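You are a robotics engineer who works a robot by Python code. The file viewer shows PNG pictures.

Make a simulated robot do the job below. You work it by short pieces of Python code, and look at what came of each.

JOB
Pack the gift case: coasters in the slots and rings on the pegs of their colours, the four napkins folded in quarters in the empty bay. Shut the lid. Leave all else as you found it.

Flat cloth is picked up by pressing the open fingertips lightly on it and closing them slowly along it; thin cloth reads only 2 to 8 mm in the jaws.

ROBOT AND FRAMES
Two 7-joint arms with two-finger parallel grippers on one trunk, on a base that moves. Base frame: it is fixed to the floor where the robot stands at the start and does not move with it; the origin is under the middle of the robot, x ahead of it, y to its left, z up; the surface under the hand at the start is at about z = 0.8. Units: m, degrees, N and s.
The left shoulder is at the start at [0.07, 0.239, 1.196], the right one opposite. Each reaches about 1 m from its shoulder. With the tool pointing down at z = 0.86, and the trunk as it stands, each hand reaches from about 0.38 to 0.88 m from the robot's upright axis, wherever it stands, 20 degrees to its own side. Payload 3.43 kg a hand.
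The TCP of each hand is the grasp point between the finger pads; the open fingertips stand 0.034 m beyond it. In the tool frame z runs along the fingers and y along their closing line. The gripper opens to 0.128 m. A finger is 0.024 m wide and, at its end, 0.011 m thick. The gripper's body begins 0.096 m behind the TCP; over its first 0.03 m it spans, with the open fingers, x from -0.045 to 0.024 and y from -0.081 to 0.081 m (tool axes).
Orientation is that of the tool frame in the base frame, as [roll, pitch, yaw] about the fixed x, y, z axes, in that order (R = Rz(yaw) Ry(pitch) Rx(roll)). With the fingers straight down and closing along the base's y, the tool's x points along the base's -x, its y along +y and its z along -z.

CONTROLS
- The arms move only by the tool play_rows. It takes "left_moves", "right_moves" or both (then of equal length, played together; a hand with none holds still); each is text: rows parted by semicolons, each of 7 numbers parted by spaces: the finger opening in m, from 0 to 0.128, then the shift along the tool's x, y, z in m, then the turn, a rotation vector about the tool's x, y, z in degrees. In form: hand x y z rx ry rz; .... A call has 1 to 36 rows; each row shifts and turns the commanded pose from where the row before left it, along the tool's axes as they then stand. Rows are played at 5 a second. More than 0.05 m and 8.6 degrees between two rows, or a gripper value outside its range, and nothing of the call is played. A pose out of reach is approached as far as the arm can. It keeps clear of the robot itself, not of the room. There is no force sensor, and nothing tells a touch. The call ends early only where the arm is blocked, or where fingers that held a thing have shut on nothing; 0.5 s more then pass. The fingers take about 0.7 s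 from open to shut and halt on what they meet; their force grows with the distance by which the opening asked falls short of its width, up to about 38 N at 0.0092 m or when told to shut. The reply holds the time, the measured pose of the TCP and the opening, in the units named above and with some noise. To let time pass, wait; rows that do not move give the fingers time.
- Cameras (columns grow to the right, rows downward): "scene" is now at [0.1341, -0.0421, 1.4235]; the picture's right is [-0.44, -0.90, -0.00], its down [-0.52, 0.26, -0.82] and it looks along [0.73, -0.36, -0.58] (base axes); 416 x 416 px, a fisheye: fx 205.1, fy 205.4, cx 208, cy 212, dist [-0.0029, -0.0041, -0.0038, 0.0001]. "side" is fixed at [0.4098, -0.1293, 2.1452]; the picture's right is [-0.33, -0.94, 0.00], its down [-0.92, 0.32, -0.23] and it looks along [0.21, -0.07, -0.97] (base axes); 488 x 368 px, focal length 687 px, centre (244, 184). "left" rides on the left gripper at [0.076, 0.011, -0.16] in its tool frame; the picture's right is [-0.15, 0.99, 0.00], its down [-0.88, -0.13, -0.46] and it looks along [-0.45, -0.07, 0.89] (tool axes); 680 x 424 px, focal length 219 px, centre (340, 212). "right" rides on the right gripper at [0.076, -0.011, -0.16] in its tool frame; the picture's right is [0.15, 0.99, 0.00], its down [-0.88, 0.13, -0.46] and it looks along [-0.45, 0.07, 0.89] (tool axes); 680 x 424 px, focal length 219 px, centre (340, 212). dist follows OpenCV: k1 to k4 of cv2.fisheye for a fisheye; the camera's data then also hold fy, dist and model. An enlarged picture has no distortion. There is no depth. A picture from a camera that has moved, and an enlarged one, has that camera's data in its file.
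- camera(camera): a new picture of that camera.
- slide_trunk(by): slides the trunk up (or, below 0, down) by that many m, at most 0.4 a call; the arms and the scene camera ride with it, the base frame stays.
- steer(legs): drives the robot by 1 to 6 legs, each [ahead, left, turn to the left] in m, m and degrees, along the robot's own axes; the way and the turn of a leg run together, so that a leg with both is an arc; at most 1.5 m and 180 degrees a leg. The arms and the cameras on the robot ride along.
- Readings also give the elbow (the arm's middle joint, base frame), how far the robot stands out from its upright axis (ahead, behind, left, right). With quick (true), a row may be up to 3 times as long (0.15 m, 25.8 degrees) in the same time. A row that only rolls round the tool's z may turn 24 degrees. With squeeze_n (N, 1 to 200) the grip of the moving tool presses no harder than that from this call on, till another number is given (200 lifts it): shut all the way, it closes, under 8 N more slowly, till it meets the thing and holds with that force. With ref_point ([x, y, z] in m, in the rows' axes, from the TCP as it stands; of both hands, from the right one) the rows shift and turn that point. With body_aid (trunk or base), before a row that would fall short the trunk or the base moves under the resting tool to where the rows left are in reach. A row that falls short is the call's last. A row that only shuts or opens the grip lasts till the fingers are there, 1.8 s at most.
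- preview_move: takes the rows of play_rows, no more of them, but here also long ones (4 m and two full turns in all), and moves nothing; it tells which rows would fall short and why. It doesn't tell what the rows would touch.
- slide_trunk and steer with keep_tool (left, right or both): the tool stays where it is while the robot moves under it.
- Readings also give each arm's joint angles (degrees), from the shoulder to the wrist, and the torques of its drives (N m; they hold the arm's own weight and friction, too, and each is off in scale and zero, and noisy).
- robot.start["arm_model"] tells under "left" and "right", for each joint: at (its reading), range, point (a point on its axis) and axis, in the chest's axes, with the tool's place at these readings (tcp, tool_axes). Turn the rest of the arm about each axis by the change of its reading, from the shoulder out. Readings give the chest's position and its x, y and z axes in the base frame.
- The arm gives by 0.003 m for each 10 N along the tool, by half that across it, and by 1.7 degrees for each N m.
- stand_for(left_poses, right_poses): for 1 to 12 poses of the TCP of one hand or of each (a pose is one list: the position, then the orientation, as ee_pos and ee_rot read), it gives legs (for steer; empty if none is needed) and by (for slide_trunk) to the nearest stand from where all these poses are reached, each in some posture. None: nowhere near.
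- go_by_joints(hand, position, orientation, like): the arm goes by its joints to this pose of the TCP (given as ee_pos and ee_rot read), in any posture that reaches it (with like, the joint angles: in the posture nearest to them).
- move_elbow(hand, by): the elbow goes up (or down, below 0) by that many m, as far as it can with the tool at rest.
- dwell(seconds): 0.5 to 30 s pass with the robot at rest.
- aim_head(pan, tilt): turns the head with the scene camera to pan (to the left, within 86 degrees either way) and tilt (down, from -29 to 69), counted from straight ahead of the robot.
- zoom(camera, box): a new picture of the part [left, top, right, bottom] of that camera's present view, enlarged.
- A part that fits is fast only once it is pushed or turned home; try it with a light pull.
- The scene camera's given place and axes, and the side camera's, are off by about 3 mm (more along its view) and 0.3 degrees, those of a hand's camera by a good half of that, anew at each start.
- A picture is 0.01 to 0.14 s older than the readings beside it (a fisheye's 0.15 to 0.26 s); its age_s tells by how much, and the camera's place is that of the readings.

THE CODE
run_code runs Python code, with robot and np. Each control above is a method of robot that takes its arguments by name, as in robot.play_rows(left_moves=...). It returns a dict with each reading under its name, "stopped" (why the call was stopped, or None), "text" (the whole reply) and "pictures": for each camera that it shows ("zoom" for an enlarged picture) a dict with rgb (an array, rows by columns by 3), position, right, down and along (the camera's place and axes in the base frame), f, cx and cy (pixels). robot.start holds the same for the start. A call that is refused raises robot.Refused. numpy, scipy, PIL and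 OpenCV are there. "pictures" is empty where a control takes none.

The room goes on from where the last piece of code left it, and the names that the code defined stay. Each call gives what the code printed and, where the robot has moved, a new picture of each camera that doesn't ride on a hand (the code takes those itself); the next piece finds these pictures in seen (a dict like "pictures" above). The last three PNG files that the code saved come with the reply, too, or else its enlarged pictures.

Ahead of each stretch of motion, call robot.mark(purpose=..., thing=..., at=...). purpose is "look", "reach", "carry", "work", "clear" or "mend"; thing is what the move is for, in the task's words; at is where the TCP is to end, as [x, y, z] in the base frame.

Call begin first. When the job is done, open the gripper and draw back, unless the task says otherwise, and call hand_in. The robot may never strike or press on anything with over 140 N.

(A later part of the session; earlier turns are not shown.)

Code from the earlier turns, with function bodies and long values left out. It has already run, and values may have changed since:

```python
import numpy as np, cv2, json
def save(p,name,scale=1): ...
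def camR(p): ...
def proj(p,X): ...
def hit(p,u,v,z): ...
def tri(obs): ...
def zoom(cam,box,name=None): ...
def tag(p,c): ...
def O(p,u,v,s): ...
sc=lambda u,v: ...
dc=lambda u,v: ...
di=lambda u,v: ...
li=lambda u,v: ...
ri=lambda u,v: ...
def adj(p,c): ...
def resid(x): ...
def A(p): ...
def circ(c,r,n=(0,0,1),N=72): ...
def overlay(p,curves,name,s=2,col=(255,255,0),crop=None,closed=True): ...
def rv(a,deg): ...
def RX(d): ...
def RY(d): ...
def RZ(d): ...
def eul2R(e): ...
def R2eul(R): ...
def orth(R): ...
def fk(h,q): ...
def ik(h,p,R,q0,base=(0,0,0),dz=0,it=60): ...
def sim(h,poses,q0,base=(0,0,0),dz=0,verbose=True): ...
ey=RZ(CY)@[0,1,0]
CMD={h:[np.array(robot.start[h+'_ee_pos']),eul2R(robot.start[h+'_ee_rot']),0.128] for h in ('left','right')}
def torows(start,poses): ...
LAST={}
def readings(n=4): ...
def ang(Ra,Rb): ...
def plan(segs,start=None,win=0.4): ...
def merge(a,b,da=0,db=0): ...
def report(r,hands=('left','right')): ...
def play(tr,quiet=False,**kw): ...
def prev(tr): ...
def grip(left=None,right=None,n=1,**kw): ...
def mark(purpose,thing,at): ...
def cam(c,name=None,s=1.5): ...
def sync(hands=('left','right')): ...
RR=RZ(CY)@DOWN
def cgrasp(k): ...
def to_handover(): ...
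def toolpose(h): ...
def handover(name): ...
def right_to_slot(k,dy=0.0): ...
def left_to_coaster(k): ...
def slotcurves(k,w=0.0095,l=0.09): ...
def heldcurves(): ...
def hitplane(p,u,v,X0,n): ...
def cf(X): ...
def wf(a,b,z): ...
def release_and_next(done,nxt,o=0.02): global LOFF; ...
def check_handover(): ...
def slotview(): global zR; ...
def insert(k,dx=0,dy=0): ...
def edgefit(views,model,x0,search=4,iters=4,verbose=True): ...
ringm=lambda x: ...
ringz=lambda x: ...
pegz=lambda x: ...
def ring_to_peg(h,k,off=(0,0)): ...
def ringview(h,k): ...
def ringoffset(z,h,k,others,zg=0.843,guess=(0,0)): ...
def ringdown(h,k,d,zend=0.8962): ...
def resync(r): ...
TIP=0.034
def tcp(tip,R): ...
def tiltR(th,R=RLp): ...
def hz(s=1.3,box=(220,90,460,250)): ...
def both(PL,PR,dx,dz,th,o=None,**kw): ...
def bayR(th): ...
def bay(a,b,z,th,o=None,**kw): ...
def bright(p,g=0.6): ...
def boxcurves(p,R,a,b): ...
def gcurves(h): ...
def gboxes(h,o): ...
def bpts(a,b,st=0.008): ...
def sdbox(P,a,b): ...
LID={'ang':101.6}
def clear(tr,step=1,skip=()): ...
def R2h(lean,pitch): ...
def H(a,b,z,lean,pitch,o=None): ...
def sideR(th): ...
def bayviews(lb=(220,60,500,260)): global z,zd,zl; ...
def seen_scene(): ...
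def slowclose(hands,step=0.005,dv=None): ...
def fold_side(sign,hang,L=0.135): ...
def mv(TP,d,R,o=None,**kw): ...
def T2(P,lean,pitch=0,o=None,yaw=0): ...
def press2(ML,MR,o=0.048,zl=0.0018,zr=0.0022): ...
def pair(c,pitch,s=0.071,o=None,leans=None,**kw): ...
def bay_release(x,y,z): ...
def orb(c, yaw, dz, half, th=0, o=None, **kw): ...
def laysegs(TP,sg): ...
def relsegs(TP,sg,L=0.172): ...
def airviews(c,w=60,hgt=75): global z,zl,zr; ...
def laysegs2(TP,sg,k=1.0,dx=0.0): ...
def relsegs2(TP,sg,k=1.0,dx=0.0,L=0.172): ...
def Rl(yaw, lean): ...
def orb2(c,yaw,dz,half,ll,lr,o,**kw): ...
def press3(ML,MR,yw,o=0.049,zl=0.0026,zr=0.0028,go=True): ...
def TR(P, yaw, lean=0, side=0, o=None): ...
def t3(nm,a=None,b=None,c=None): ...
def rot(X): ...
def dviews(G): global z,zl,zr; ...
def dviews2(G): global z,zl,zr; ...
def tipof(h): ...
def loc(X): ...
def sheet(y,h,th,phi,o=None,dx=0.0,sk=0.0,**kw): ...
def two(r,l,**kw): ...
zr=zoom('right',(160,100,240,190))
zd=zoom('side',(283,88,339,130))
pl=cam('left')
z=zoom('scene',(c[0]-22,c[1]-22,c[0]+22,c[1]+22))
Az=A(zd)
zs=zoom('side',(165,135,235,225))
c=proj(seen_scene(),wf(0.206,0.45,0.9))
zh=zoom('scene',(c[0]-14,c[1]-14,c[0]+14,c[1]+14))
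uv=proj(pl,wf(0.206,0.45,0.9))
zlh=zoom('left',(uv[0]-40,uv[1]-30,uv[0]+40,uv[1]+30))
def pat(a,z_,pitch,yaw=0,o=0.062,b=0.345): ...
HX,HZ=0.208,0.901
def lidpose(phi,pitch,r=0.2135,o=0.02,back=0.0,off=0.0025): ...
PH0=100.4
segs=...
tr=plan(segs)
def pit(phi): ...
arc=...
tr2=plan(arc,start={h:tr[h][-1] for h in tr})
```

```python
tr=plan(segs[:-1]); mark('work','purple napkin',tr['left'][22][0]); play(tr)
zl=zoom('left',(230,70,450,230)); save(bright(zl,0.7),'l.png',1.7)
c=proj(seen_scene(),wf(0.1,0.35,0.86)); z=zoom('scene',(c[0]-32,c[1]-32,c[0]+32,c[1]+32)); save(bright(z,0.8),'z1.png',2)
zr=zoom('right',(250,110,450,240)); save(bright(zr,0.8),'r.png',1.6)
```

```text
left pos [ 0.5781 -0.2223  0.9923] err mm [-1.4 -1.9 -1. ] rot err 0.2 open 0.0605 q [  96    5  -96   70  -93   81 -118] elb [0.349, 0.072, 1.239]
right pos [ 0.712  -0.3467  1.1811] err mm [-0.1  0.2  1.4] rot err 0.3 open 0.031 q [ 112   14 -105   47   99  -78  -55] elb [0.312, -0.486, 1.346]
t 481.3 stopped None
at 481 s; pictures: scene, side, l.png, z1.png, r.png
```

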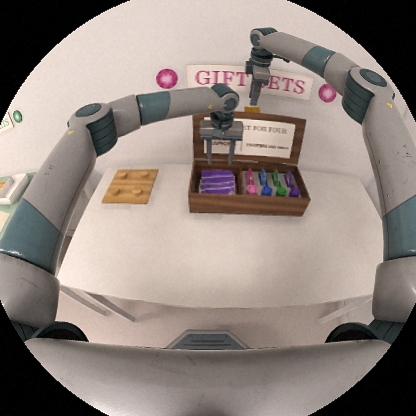

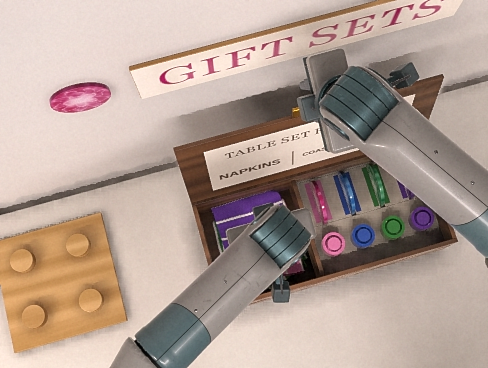

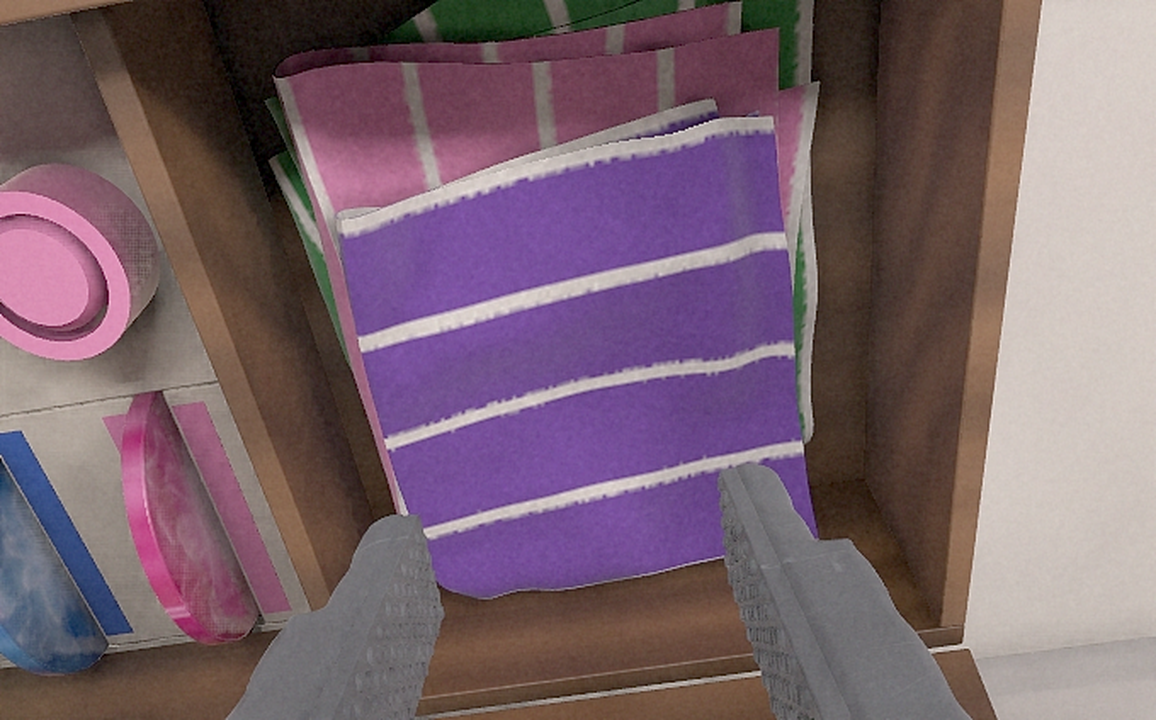

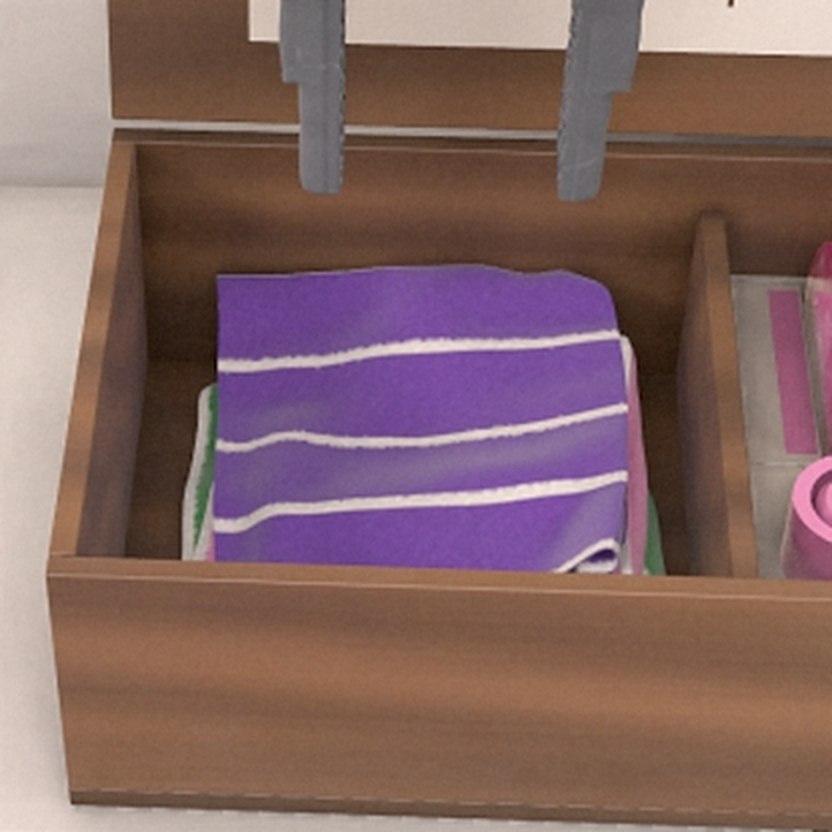

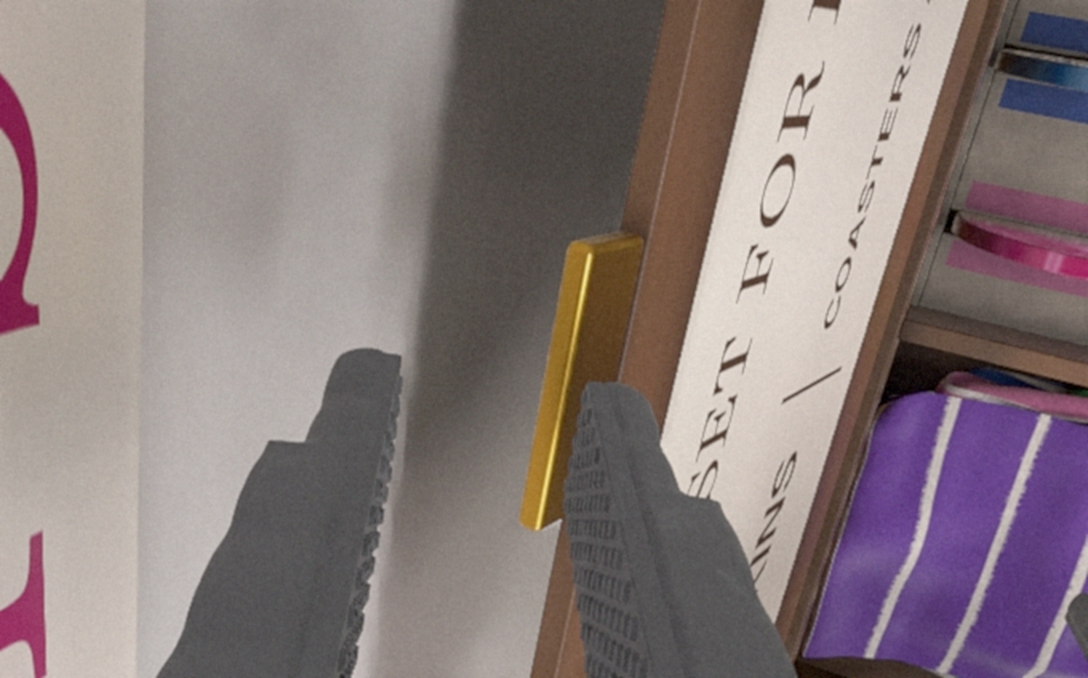

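```python
print('purple far',cf(tri([(z,218/2,275/2),(zl,817/1.7,540/1.7)])[0]),cf(tri([(z,570/2,271/2),(zl,485/1.7,598/1.7)])[0]))
Rp=RZ(25)@RR
segs=[dict(left=pat(0.03,1.0,8,b=0.44,o=0.06,yaw=10),right=lidpose(PH0,23,r=0.235,o=0.028),v=0.18),
      dict(left=(tcp(np.array([0.38,0.04,1.02]),Rp),Rp,0.06),right=lidpose(PH0,23,o=0.026),v=0.2)]
tr=plan(segs); prev(tr); clear(tr)
mark('reach','lid',tr['right'][-1][0]); play(tr)
zd=zoom('side',(170,130,470,320)); save(bright(zd,0.8),'z2.png',2.4)
zr=zoom('right',(270,120,410,230)); save(bright(zr,0.8),'r.png',1.6)
```

```text
purple far [0.1975172  0.41982858 0.84322537] [0.19722731 0.30076188 0.85022295]
11 rows; every row is in reach
clearance mm: [(('right', 'lid'), -2, 'tip', 9)]
left pos [0.3794 0.0395 1.0536] err mm [-0.6 -0.5 -0.4] rot err 0.3 open 0.0605 q [105  45 -93 117 -78  92 -87] elb [0.239, 0.3479, 1.275]
right pos [ 0.705  -0.3462  1.1437] err mm [-0.2  0.3  1.9] rot err 0.3 open 0.0282 q [ 110   17 -106   54   97  -76  -51] elb [0.313, -0.507, 1.33]
t 484.7 stopped None
at 485 s; pictures: scene, side, z2.png, r.png
```

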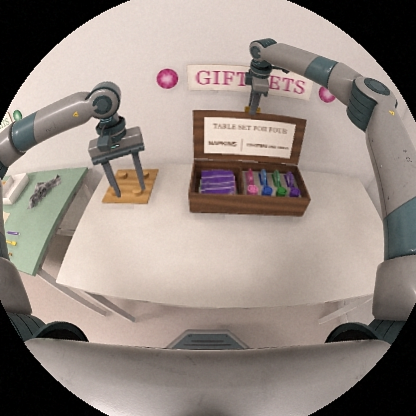

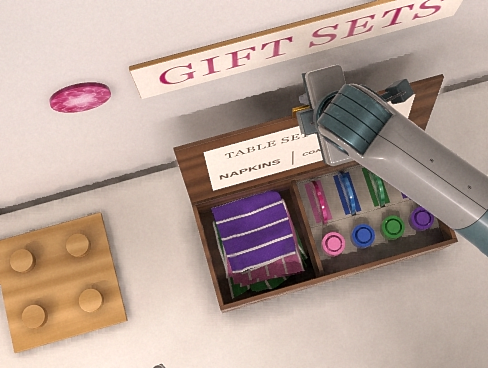

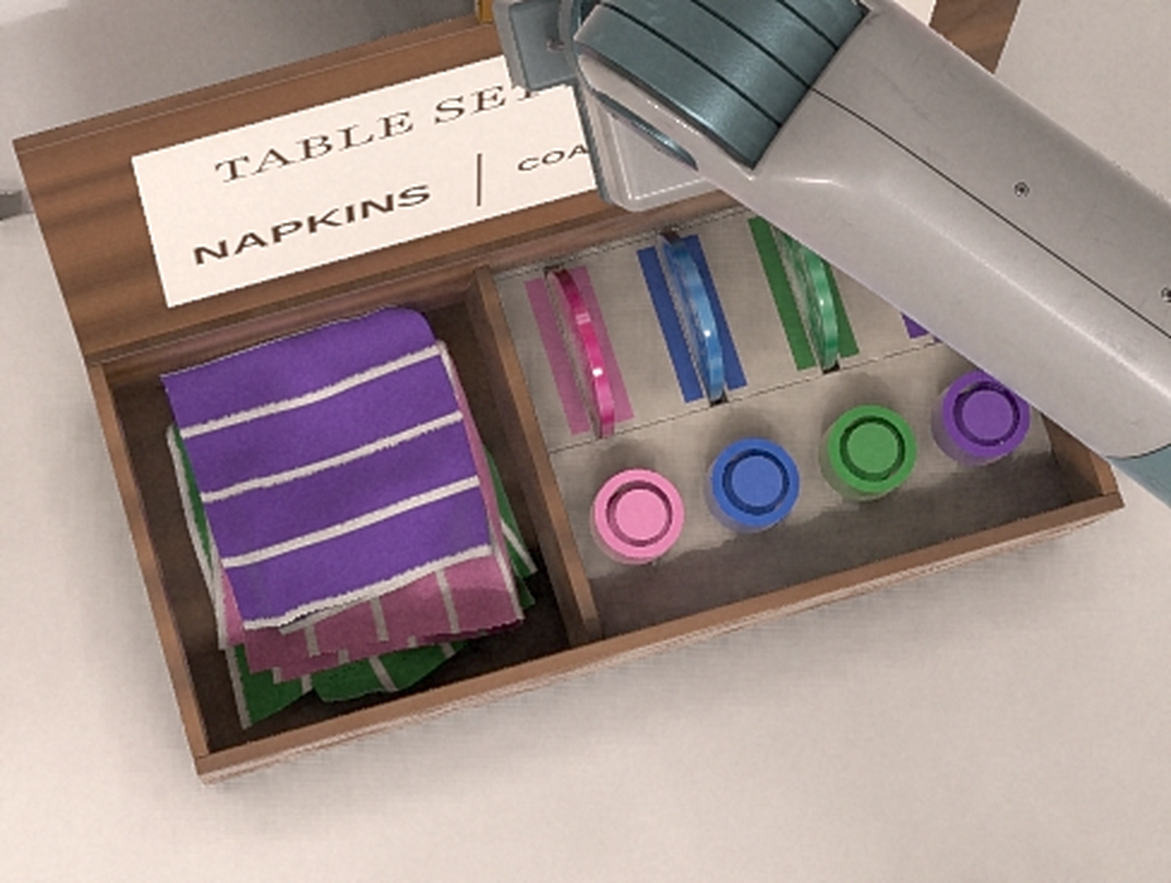

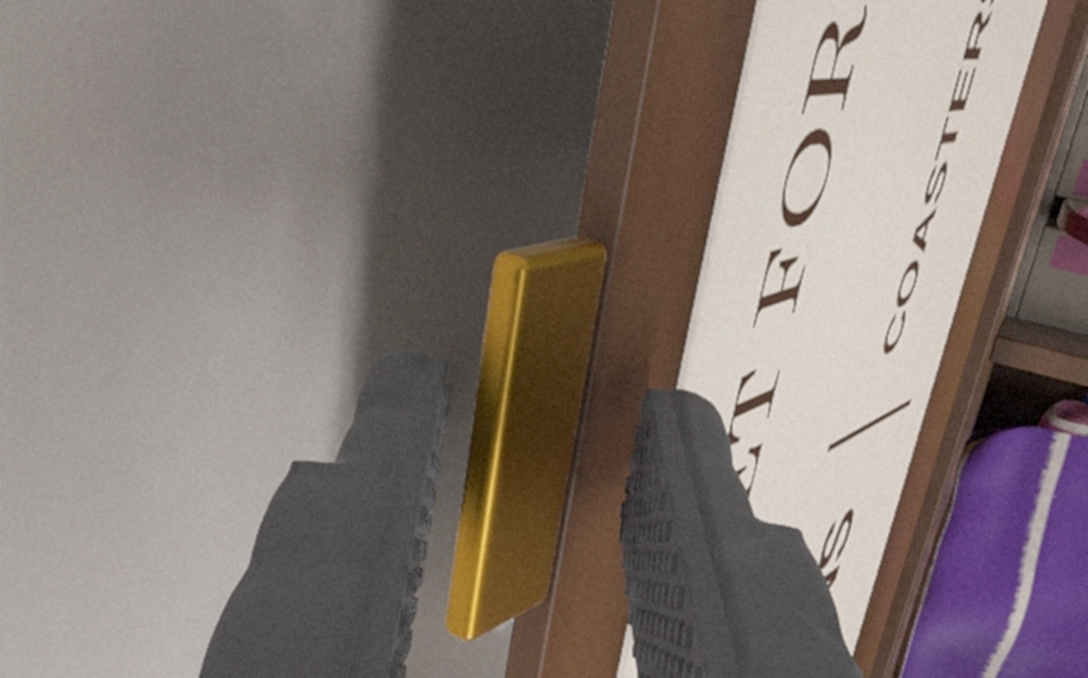

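```python
def rr(ph): return float(np.interp(ph,[0,40,70,PH0],[0.2135,0.2135,0.211,0.211]))
tr=plan([dict(right=lidpose(ph,pit(ph),r=rr(ph),o=0.024),v=0.05) for ph in (99,94,88,82,76)])
prev(tr); mark('work','lid',lidpose(0,54)[0]); print(LAST['right_joint torques']); play(tr); print(LAST['right_joint torques'])
zr=zoom('right',(270,120,410,230)); save(bright(zr,0.8),'r.png',1.4)
```

```text
12 rows; every row is in reach
[30.54, -0.48, 8.51, -2.68, -0.3, 0.37, 0.0]
right pos [ 0.6127 -0.3414  1.138 ] err mm [-0.1 -0.3  1.8] rot err 0.1 open 0.0243 q [ 117   28 -109   87   88  -71  -28] elb [0.27, -0.588, 1.361]
t 487.5 stopped None
[26.94, -1.34, 10.38, -3.24, -0.52, 0.22, 0.0]
at 487 s; pictures: scene, side, r.png
```

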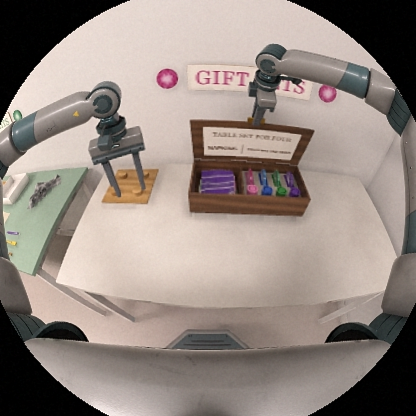

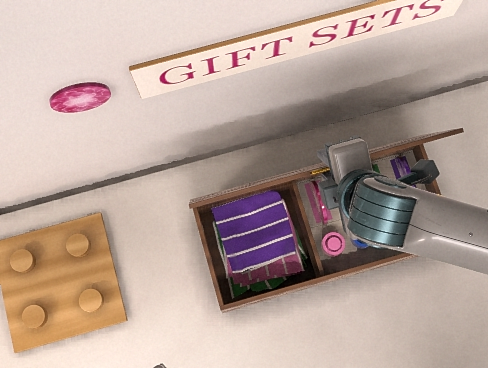

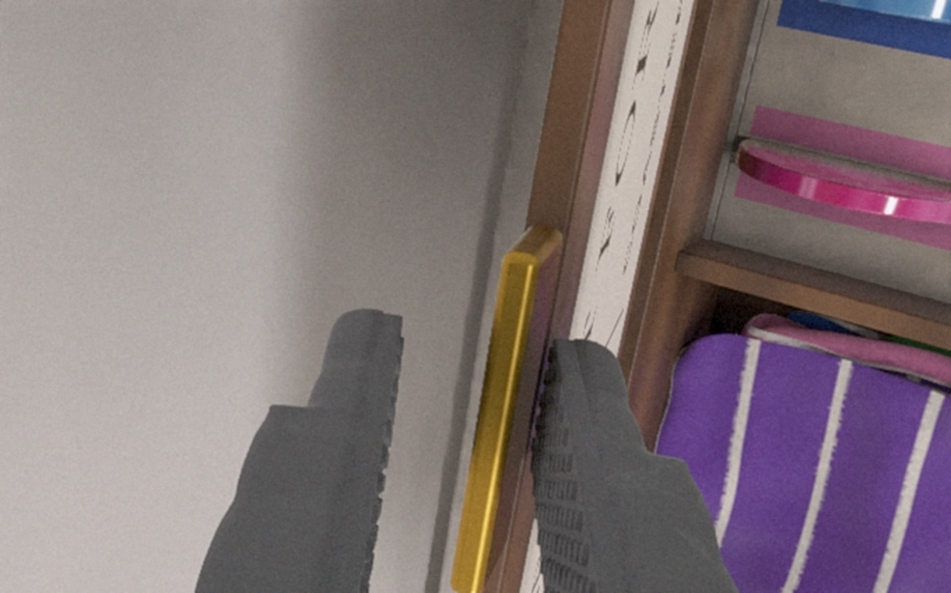

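```python
segs=[dict(right=lidpose(ph,pit(ph),r=rr(ph),o=0.024),v=v) for ph,v in [(68,.09),(60,.1),(52,.1),(44,.1),(36,.1),(28,.1),(20,.09),(13,.07),(7,.05),(2,.03),(-0.6,.02)]]
tr=plan(segs); prev(tr); play(tr); print(LAST['right_joint torques'])
zr=zoom('right',(250,110,430,240)); save(bright(zr,0.8),'r.png',1.6)
c=proj(seen_scene(),wf(0.03,0.225,0.89)); z=zoom('scene',(c[0]-70,c[1]-70,c[0]+70,c[1]+70)); save(bright(z,0.8),'z1.png',2.4)
zl=cam('left','l.png',1.6)
```

```text
24 rows; every row is in reach
right pos [ 0.437  -0.3307  0.923 ] err mm [0.1 0.2 1.8] rot err 0.3 open 0.0243 q [  97   32 -125  135   21  -89   32] elb [0.294, -0.614, 1.223]
t 493.3 stopped None
[22.95, -0.66, 8.74, -0.35, -1.35, -0.36, -0.01]
at 493 s; pictures: scene, side, r.png, z1.png, l.png
```

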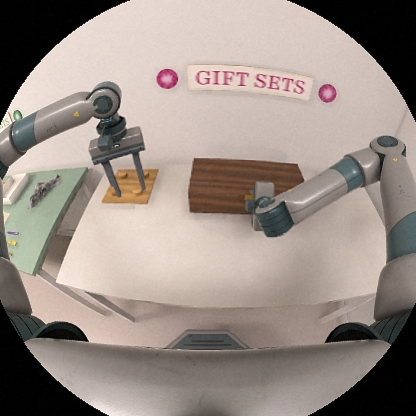

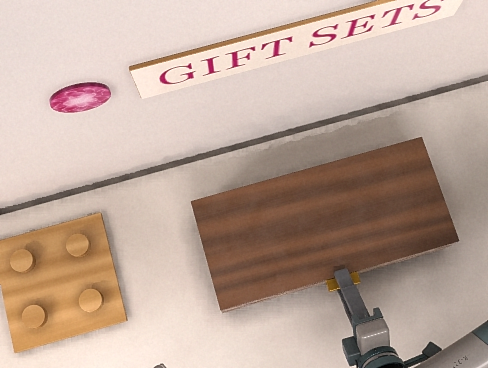

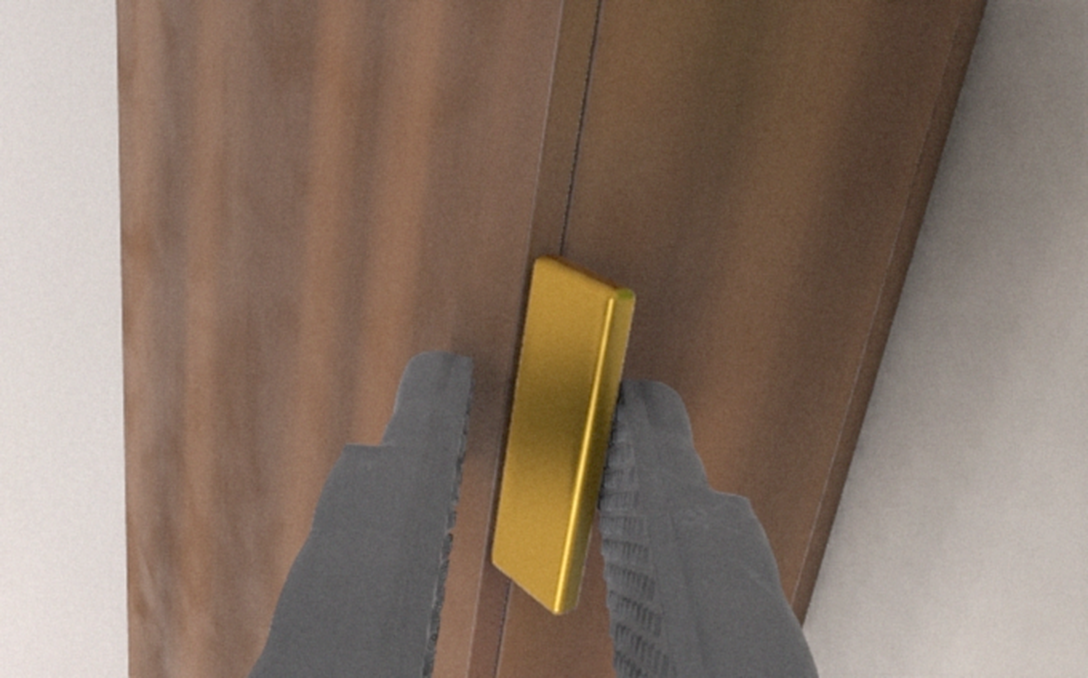

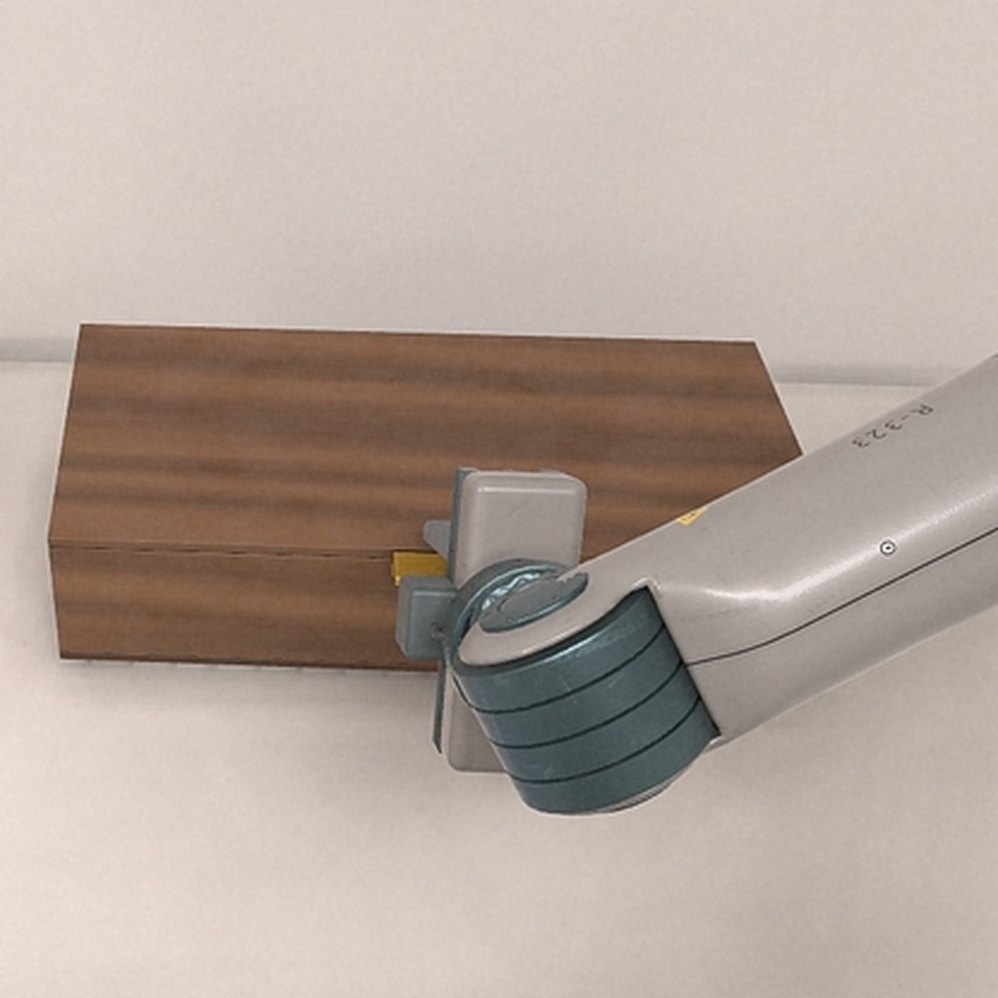

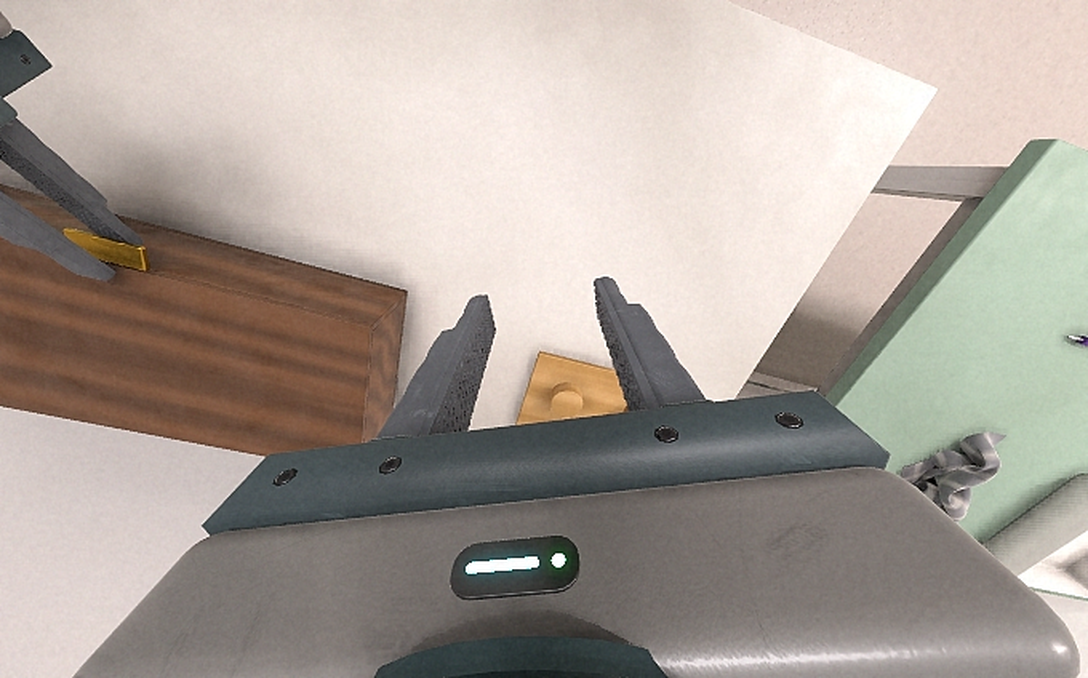

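```python
P=tipof('right'); Rz_=CMD['right'][1][:,2]
segs=[dict(right=T2(P-0.008*Rz_-[0,0,0.002],0,53,0.04),T=0.6),dict(right=T2(P+np.array([-0.04,0,0.018]),0,44,0.044),v=0.08),dict(right=T2(np.array([0.38,-0.42,1.02]),0,12,0.08),v=0.2)]
tr=plan(segs); prev(tr); LID['ang']=0; clear(tr)
```

```text
12 rows; every row is in reach
clearance mm: [(('right', 'lid'), 0, 'tip', 0), (('right', 'front'), 12, 'tip', 0), (('right', 'divider'), 20, 'tip', 0)]
at 493 s; pictures: scene, side
```

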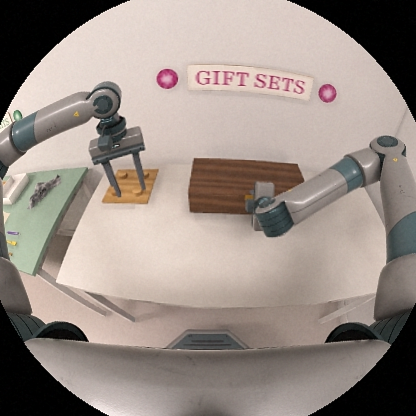

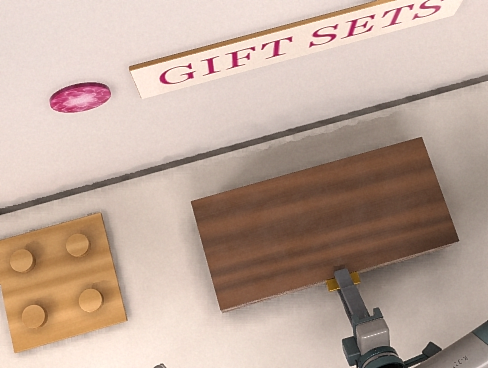

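```python
mark('clear','lid',tr['right'][-1][0]); play(tr)
c=proj(seen_scene(),wf(0.03,0.225,0.88)); z=zoom('scene',(c[0]-72,c[1]-72,c[0]+72,c[1]+72)); save(bright(z,0.8),'z1.png',2.4)
c=proj(seen_scene(),wf(0.0,0.44,0.895)); z2=zoom('scene',(c[0]-14,c[1]-14,c[0]+14,c[1]+14)); save(bright(z2,0.7),'z2.png',1.6)
pd=cam('side')
for nm,a in [('FR',(459,241)),('FL',(221,310)),('BL',(191,201)),('BR',(421,138))]:
    print(nm,np.round(cf(hit(A(pd),a[0],a[1],0.9075)),3))
```

```text
right pos [ 0.3734 -0.4203  1.0551] err mm [ 0.5 -0.7  1.8] rot err 0.5 open 0.0794 q [ 123   50 -116  126   95  -75  -14] elb [0.174, -0.719, 1.346]
t 496.1 stopped None
FR [-0.     0.001  0.908]
FL [-0.001  0.449  0.908]
BL [0.205 0.45  0.908]
BR [0.204 0.003 0.908]
at 496 s; pictures: scene, side, z1.png, z2.png
```

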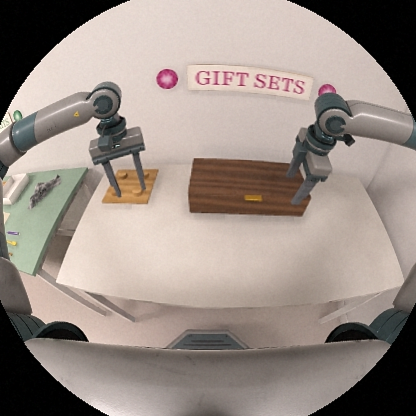

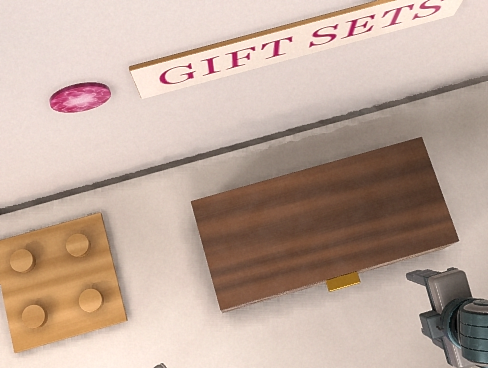

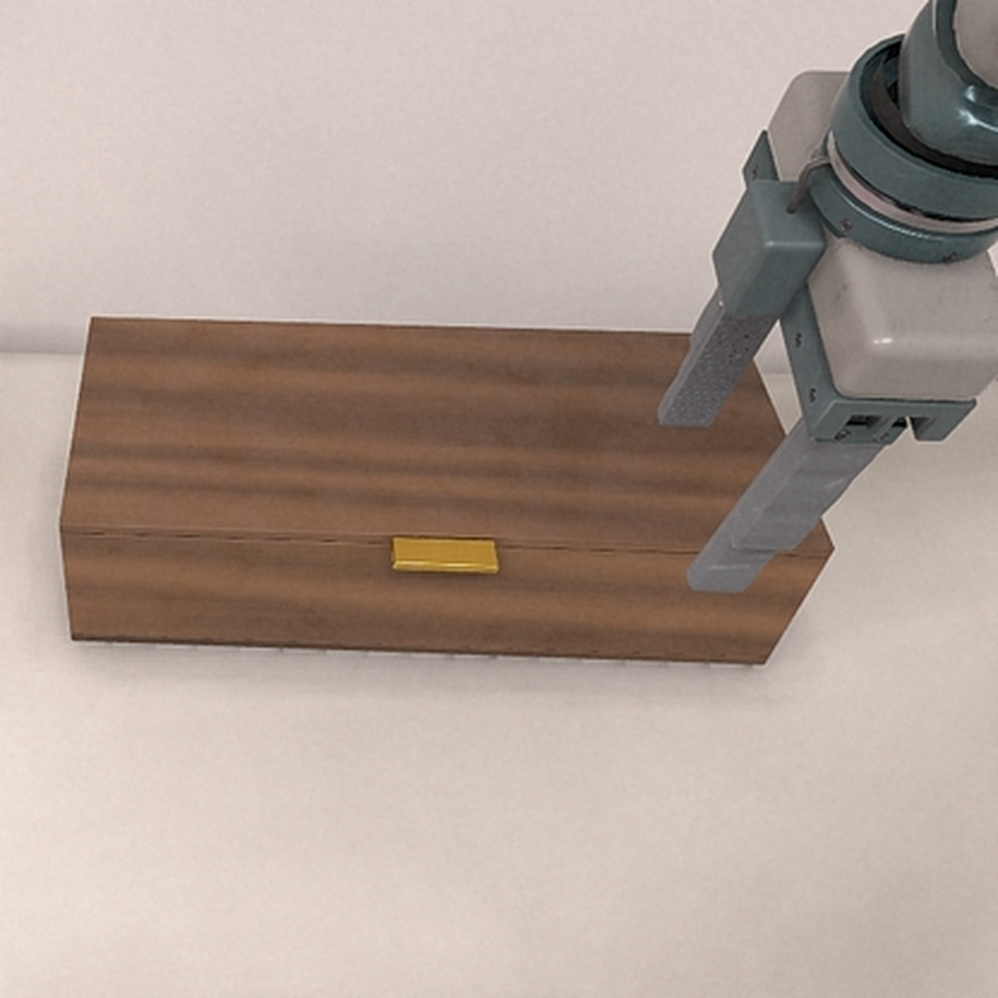

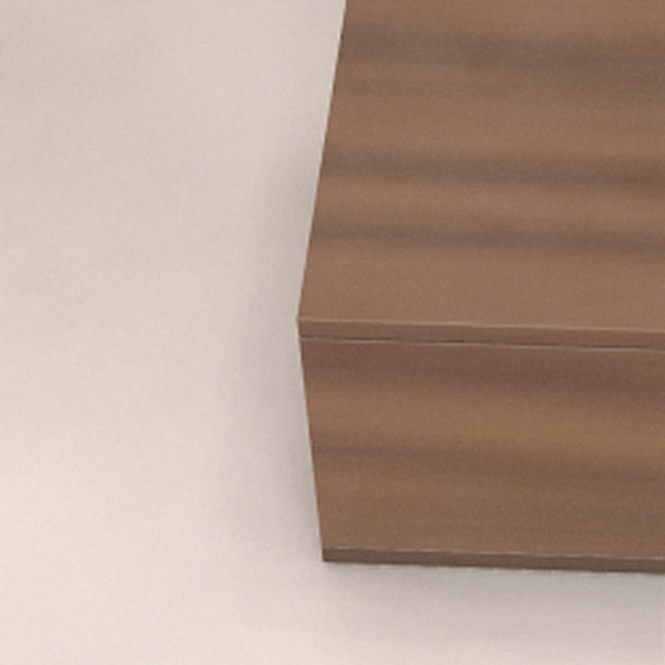

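Request:
hand_in()

```text
Handed in.
```

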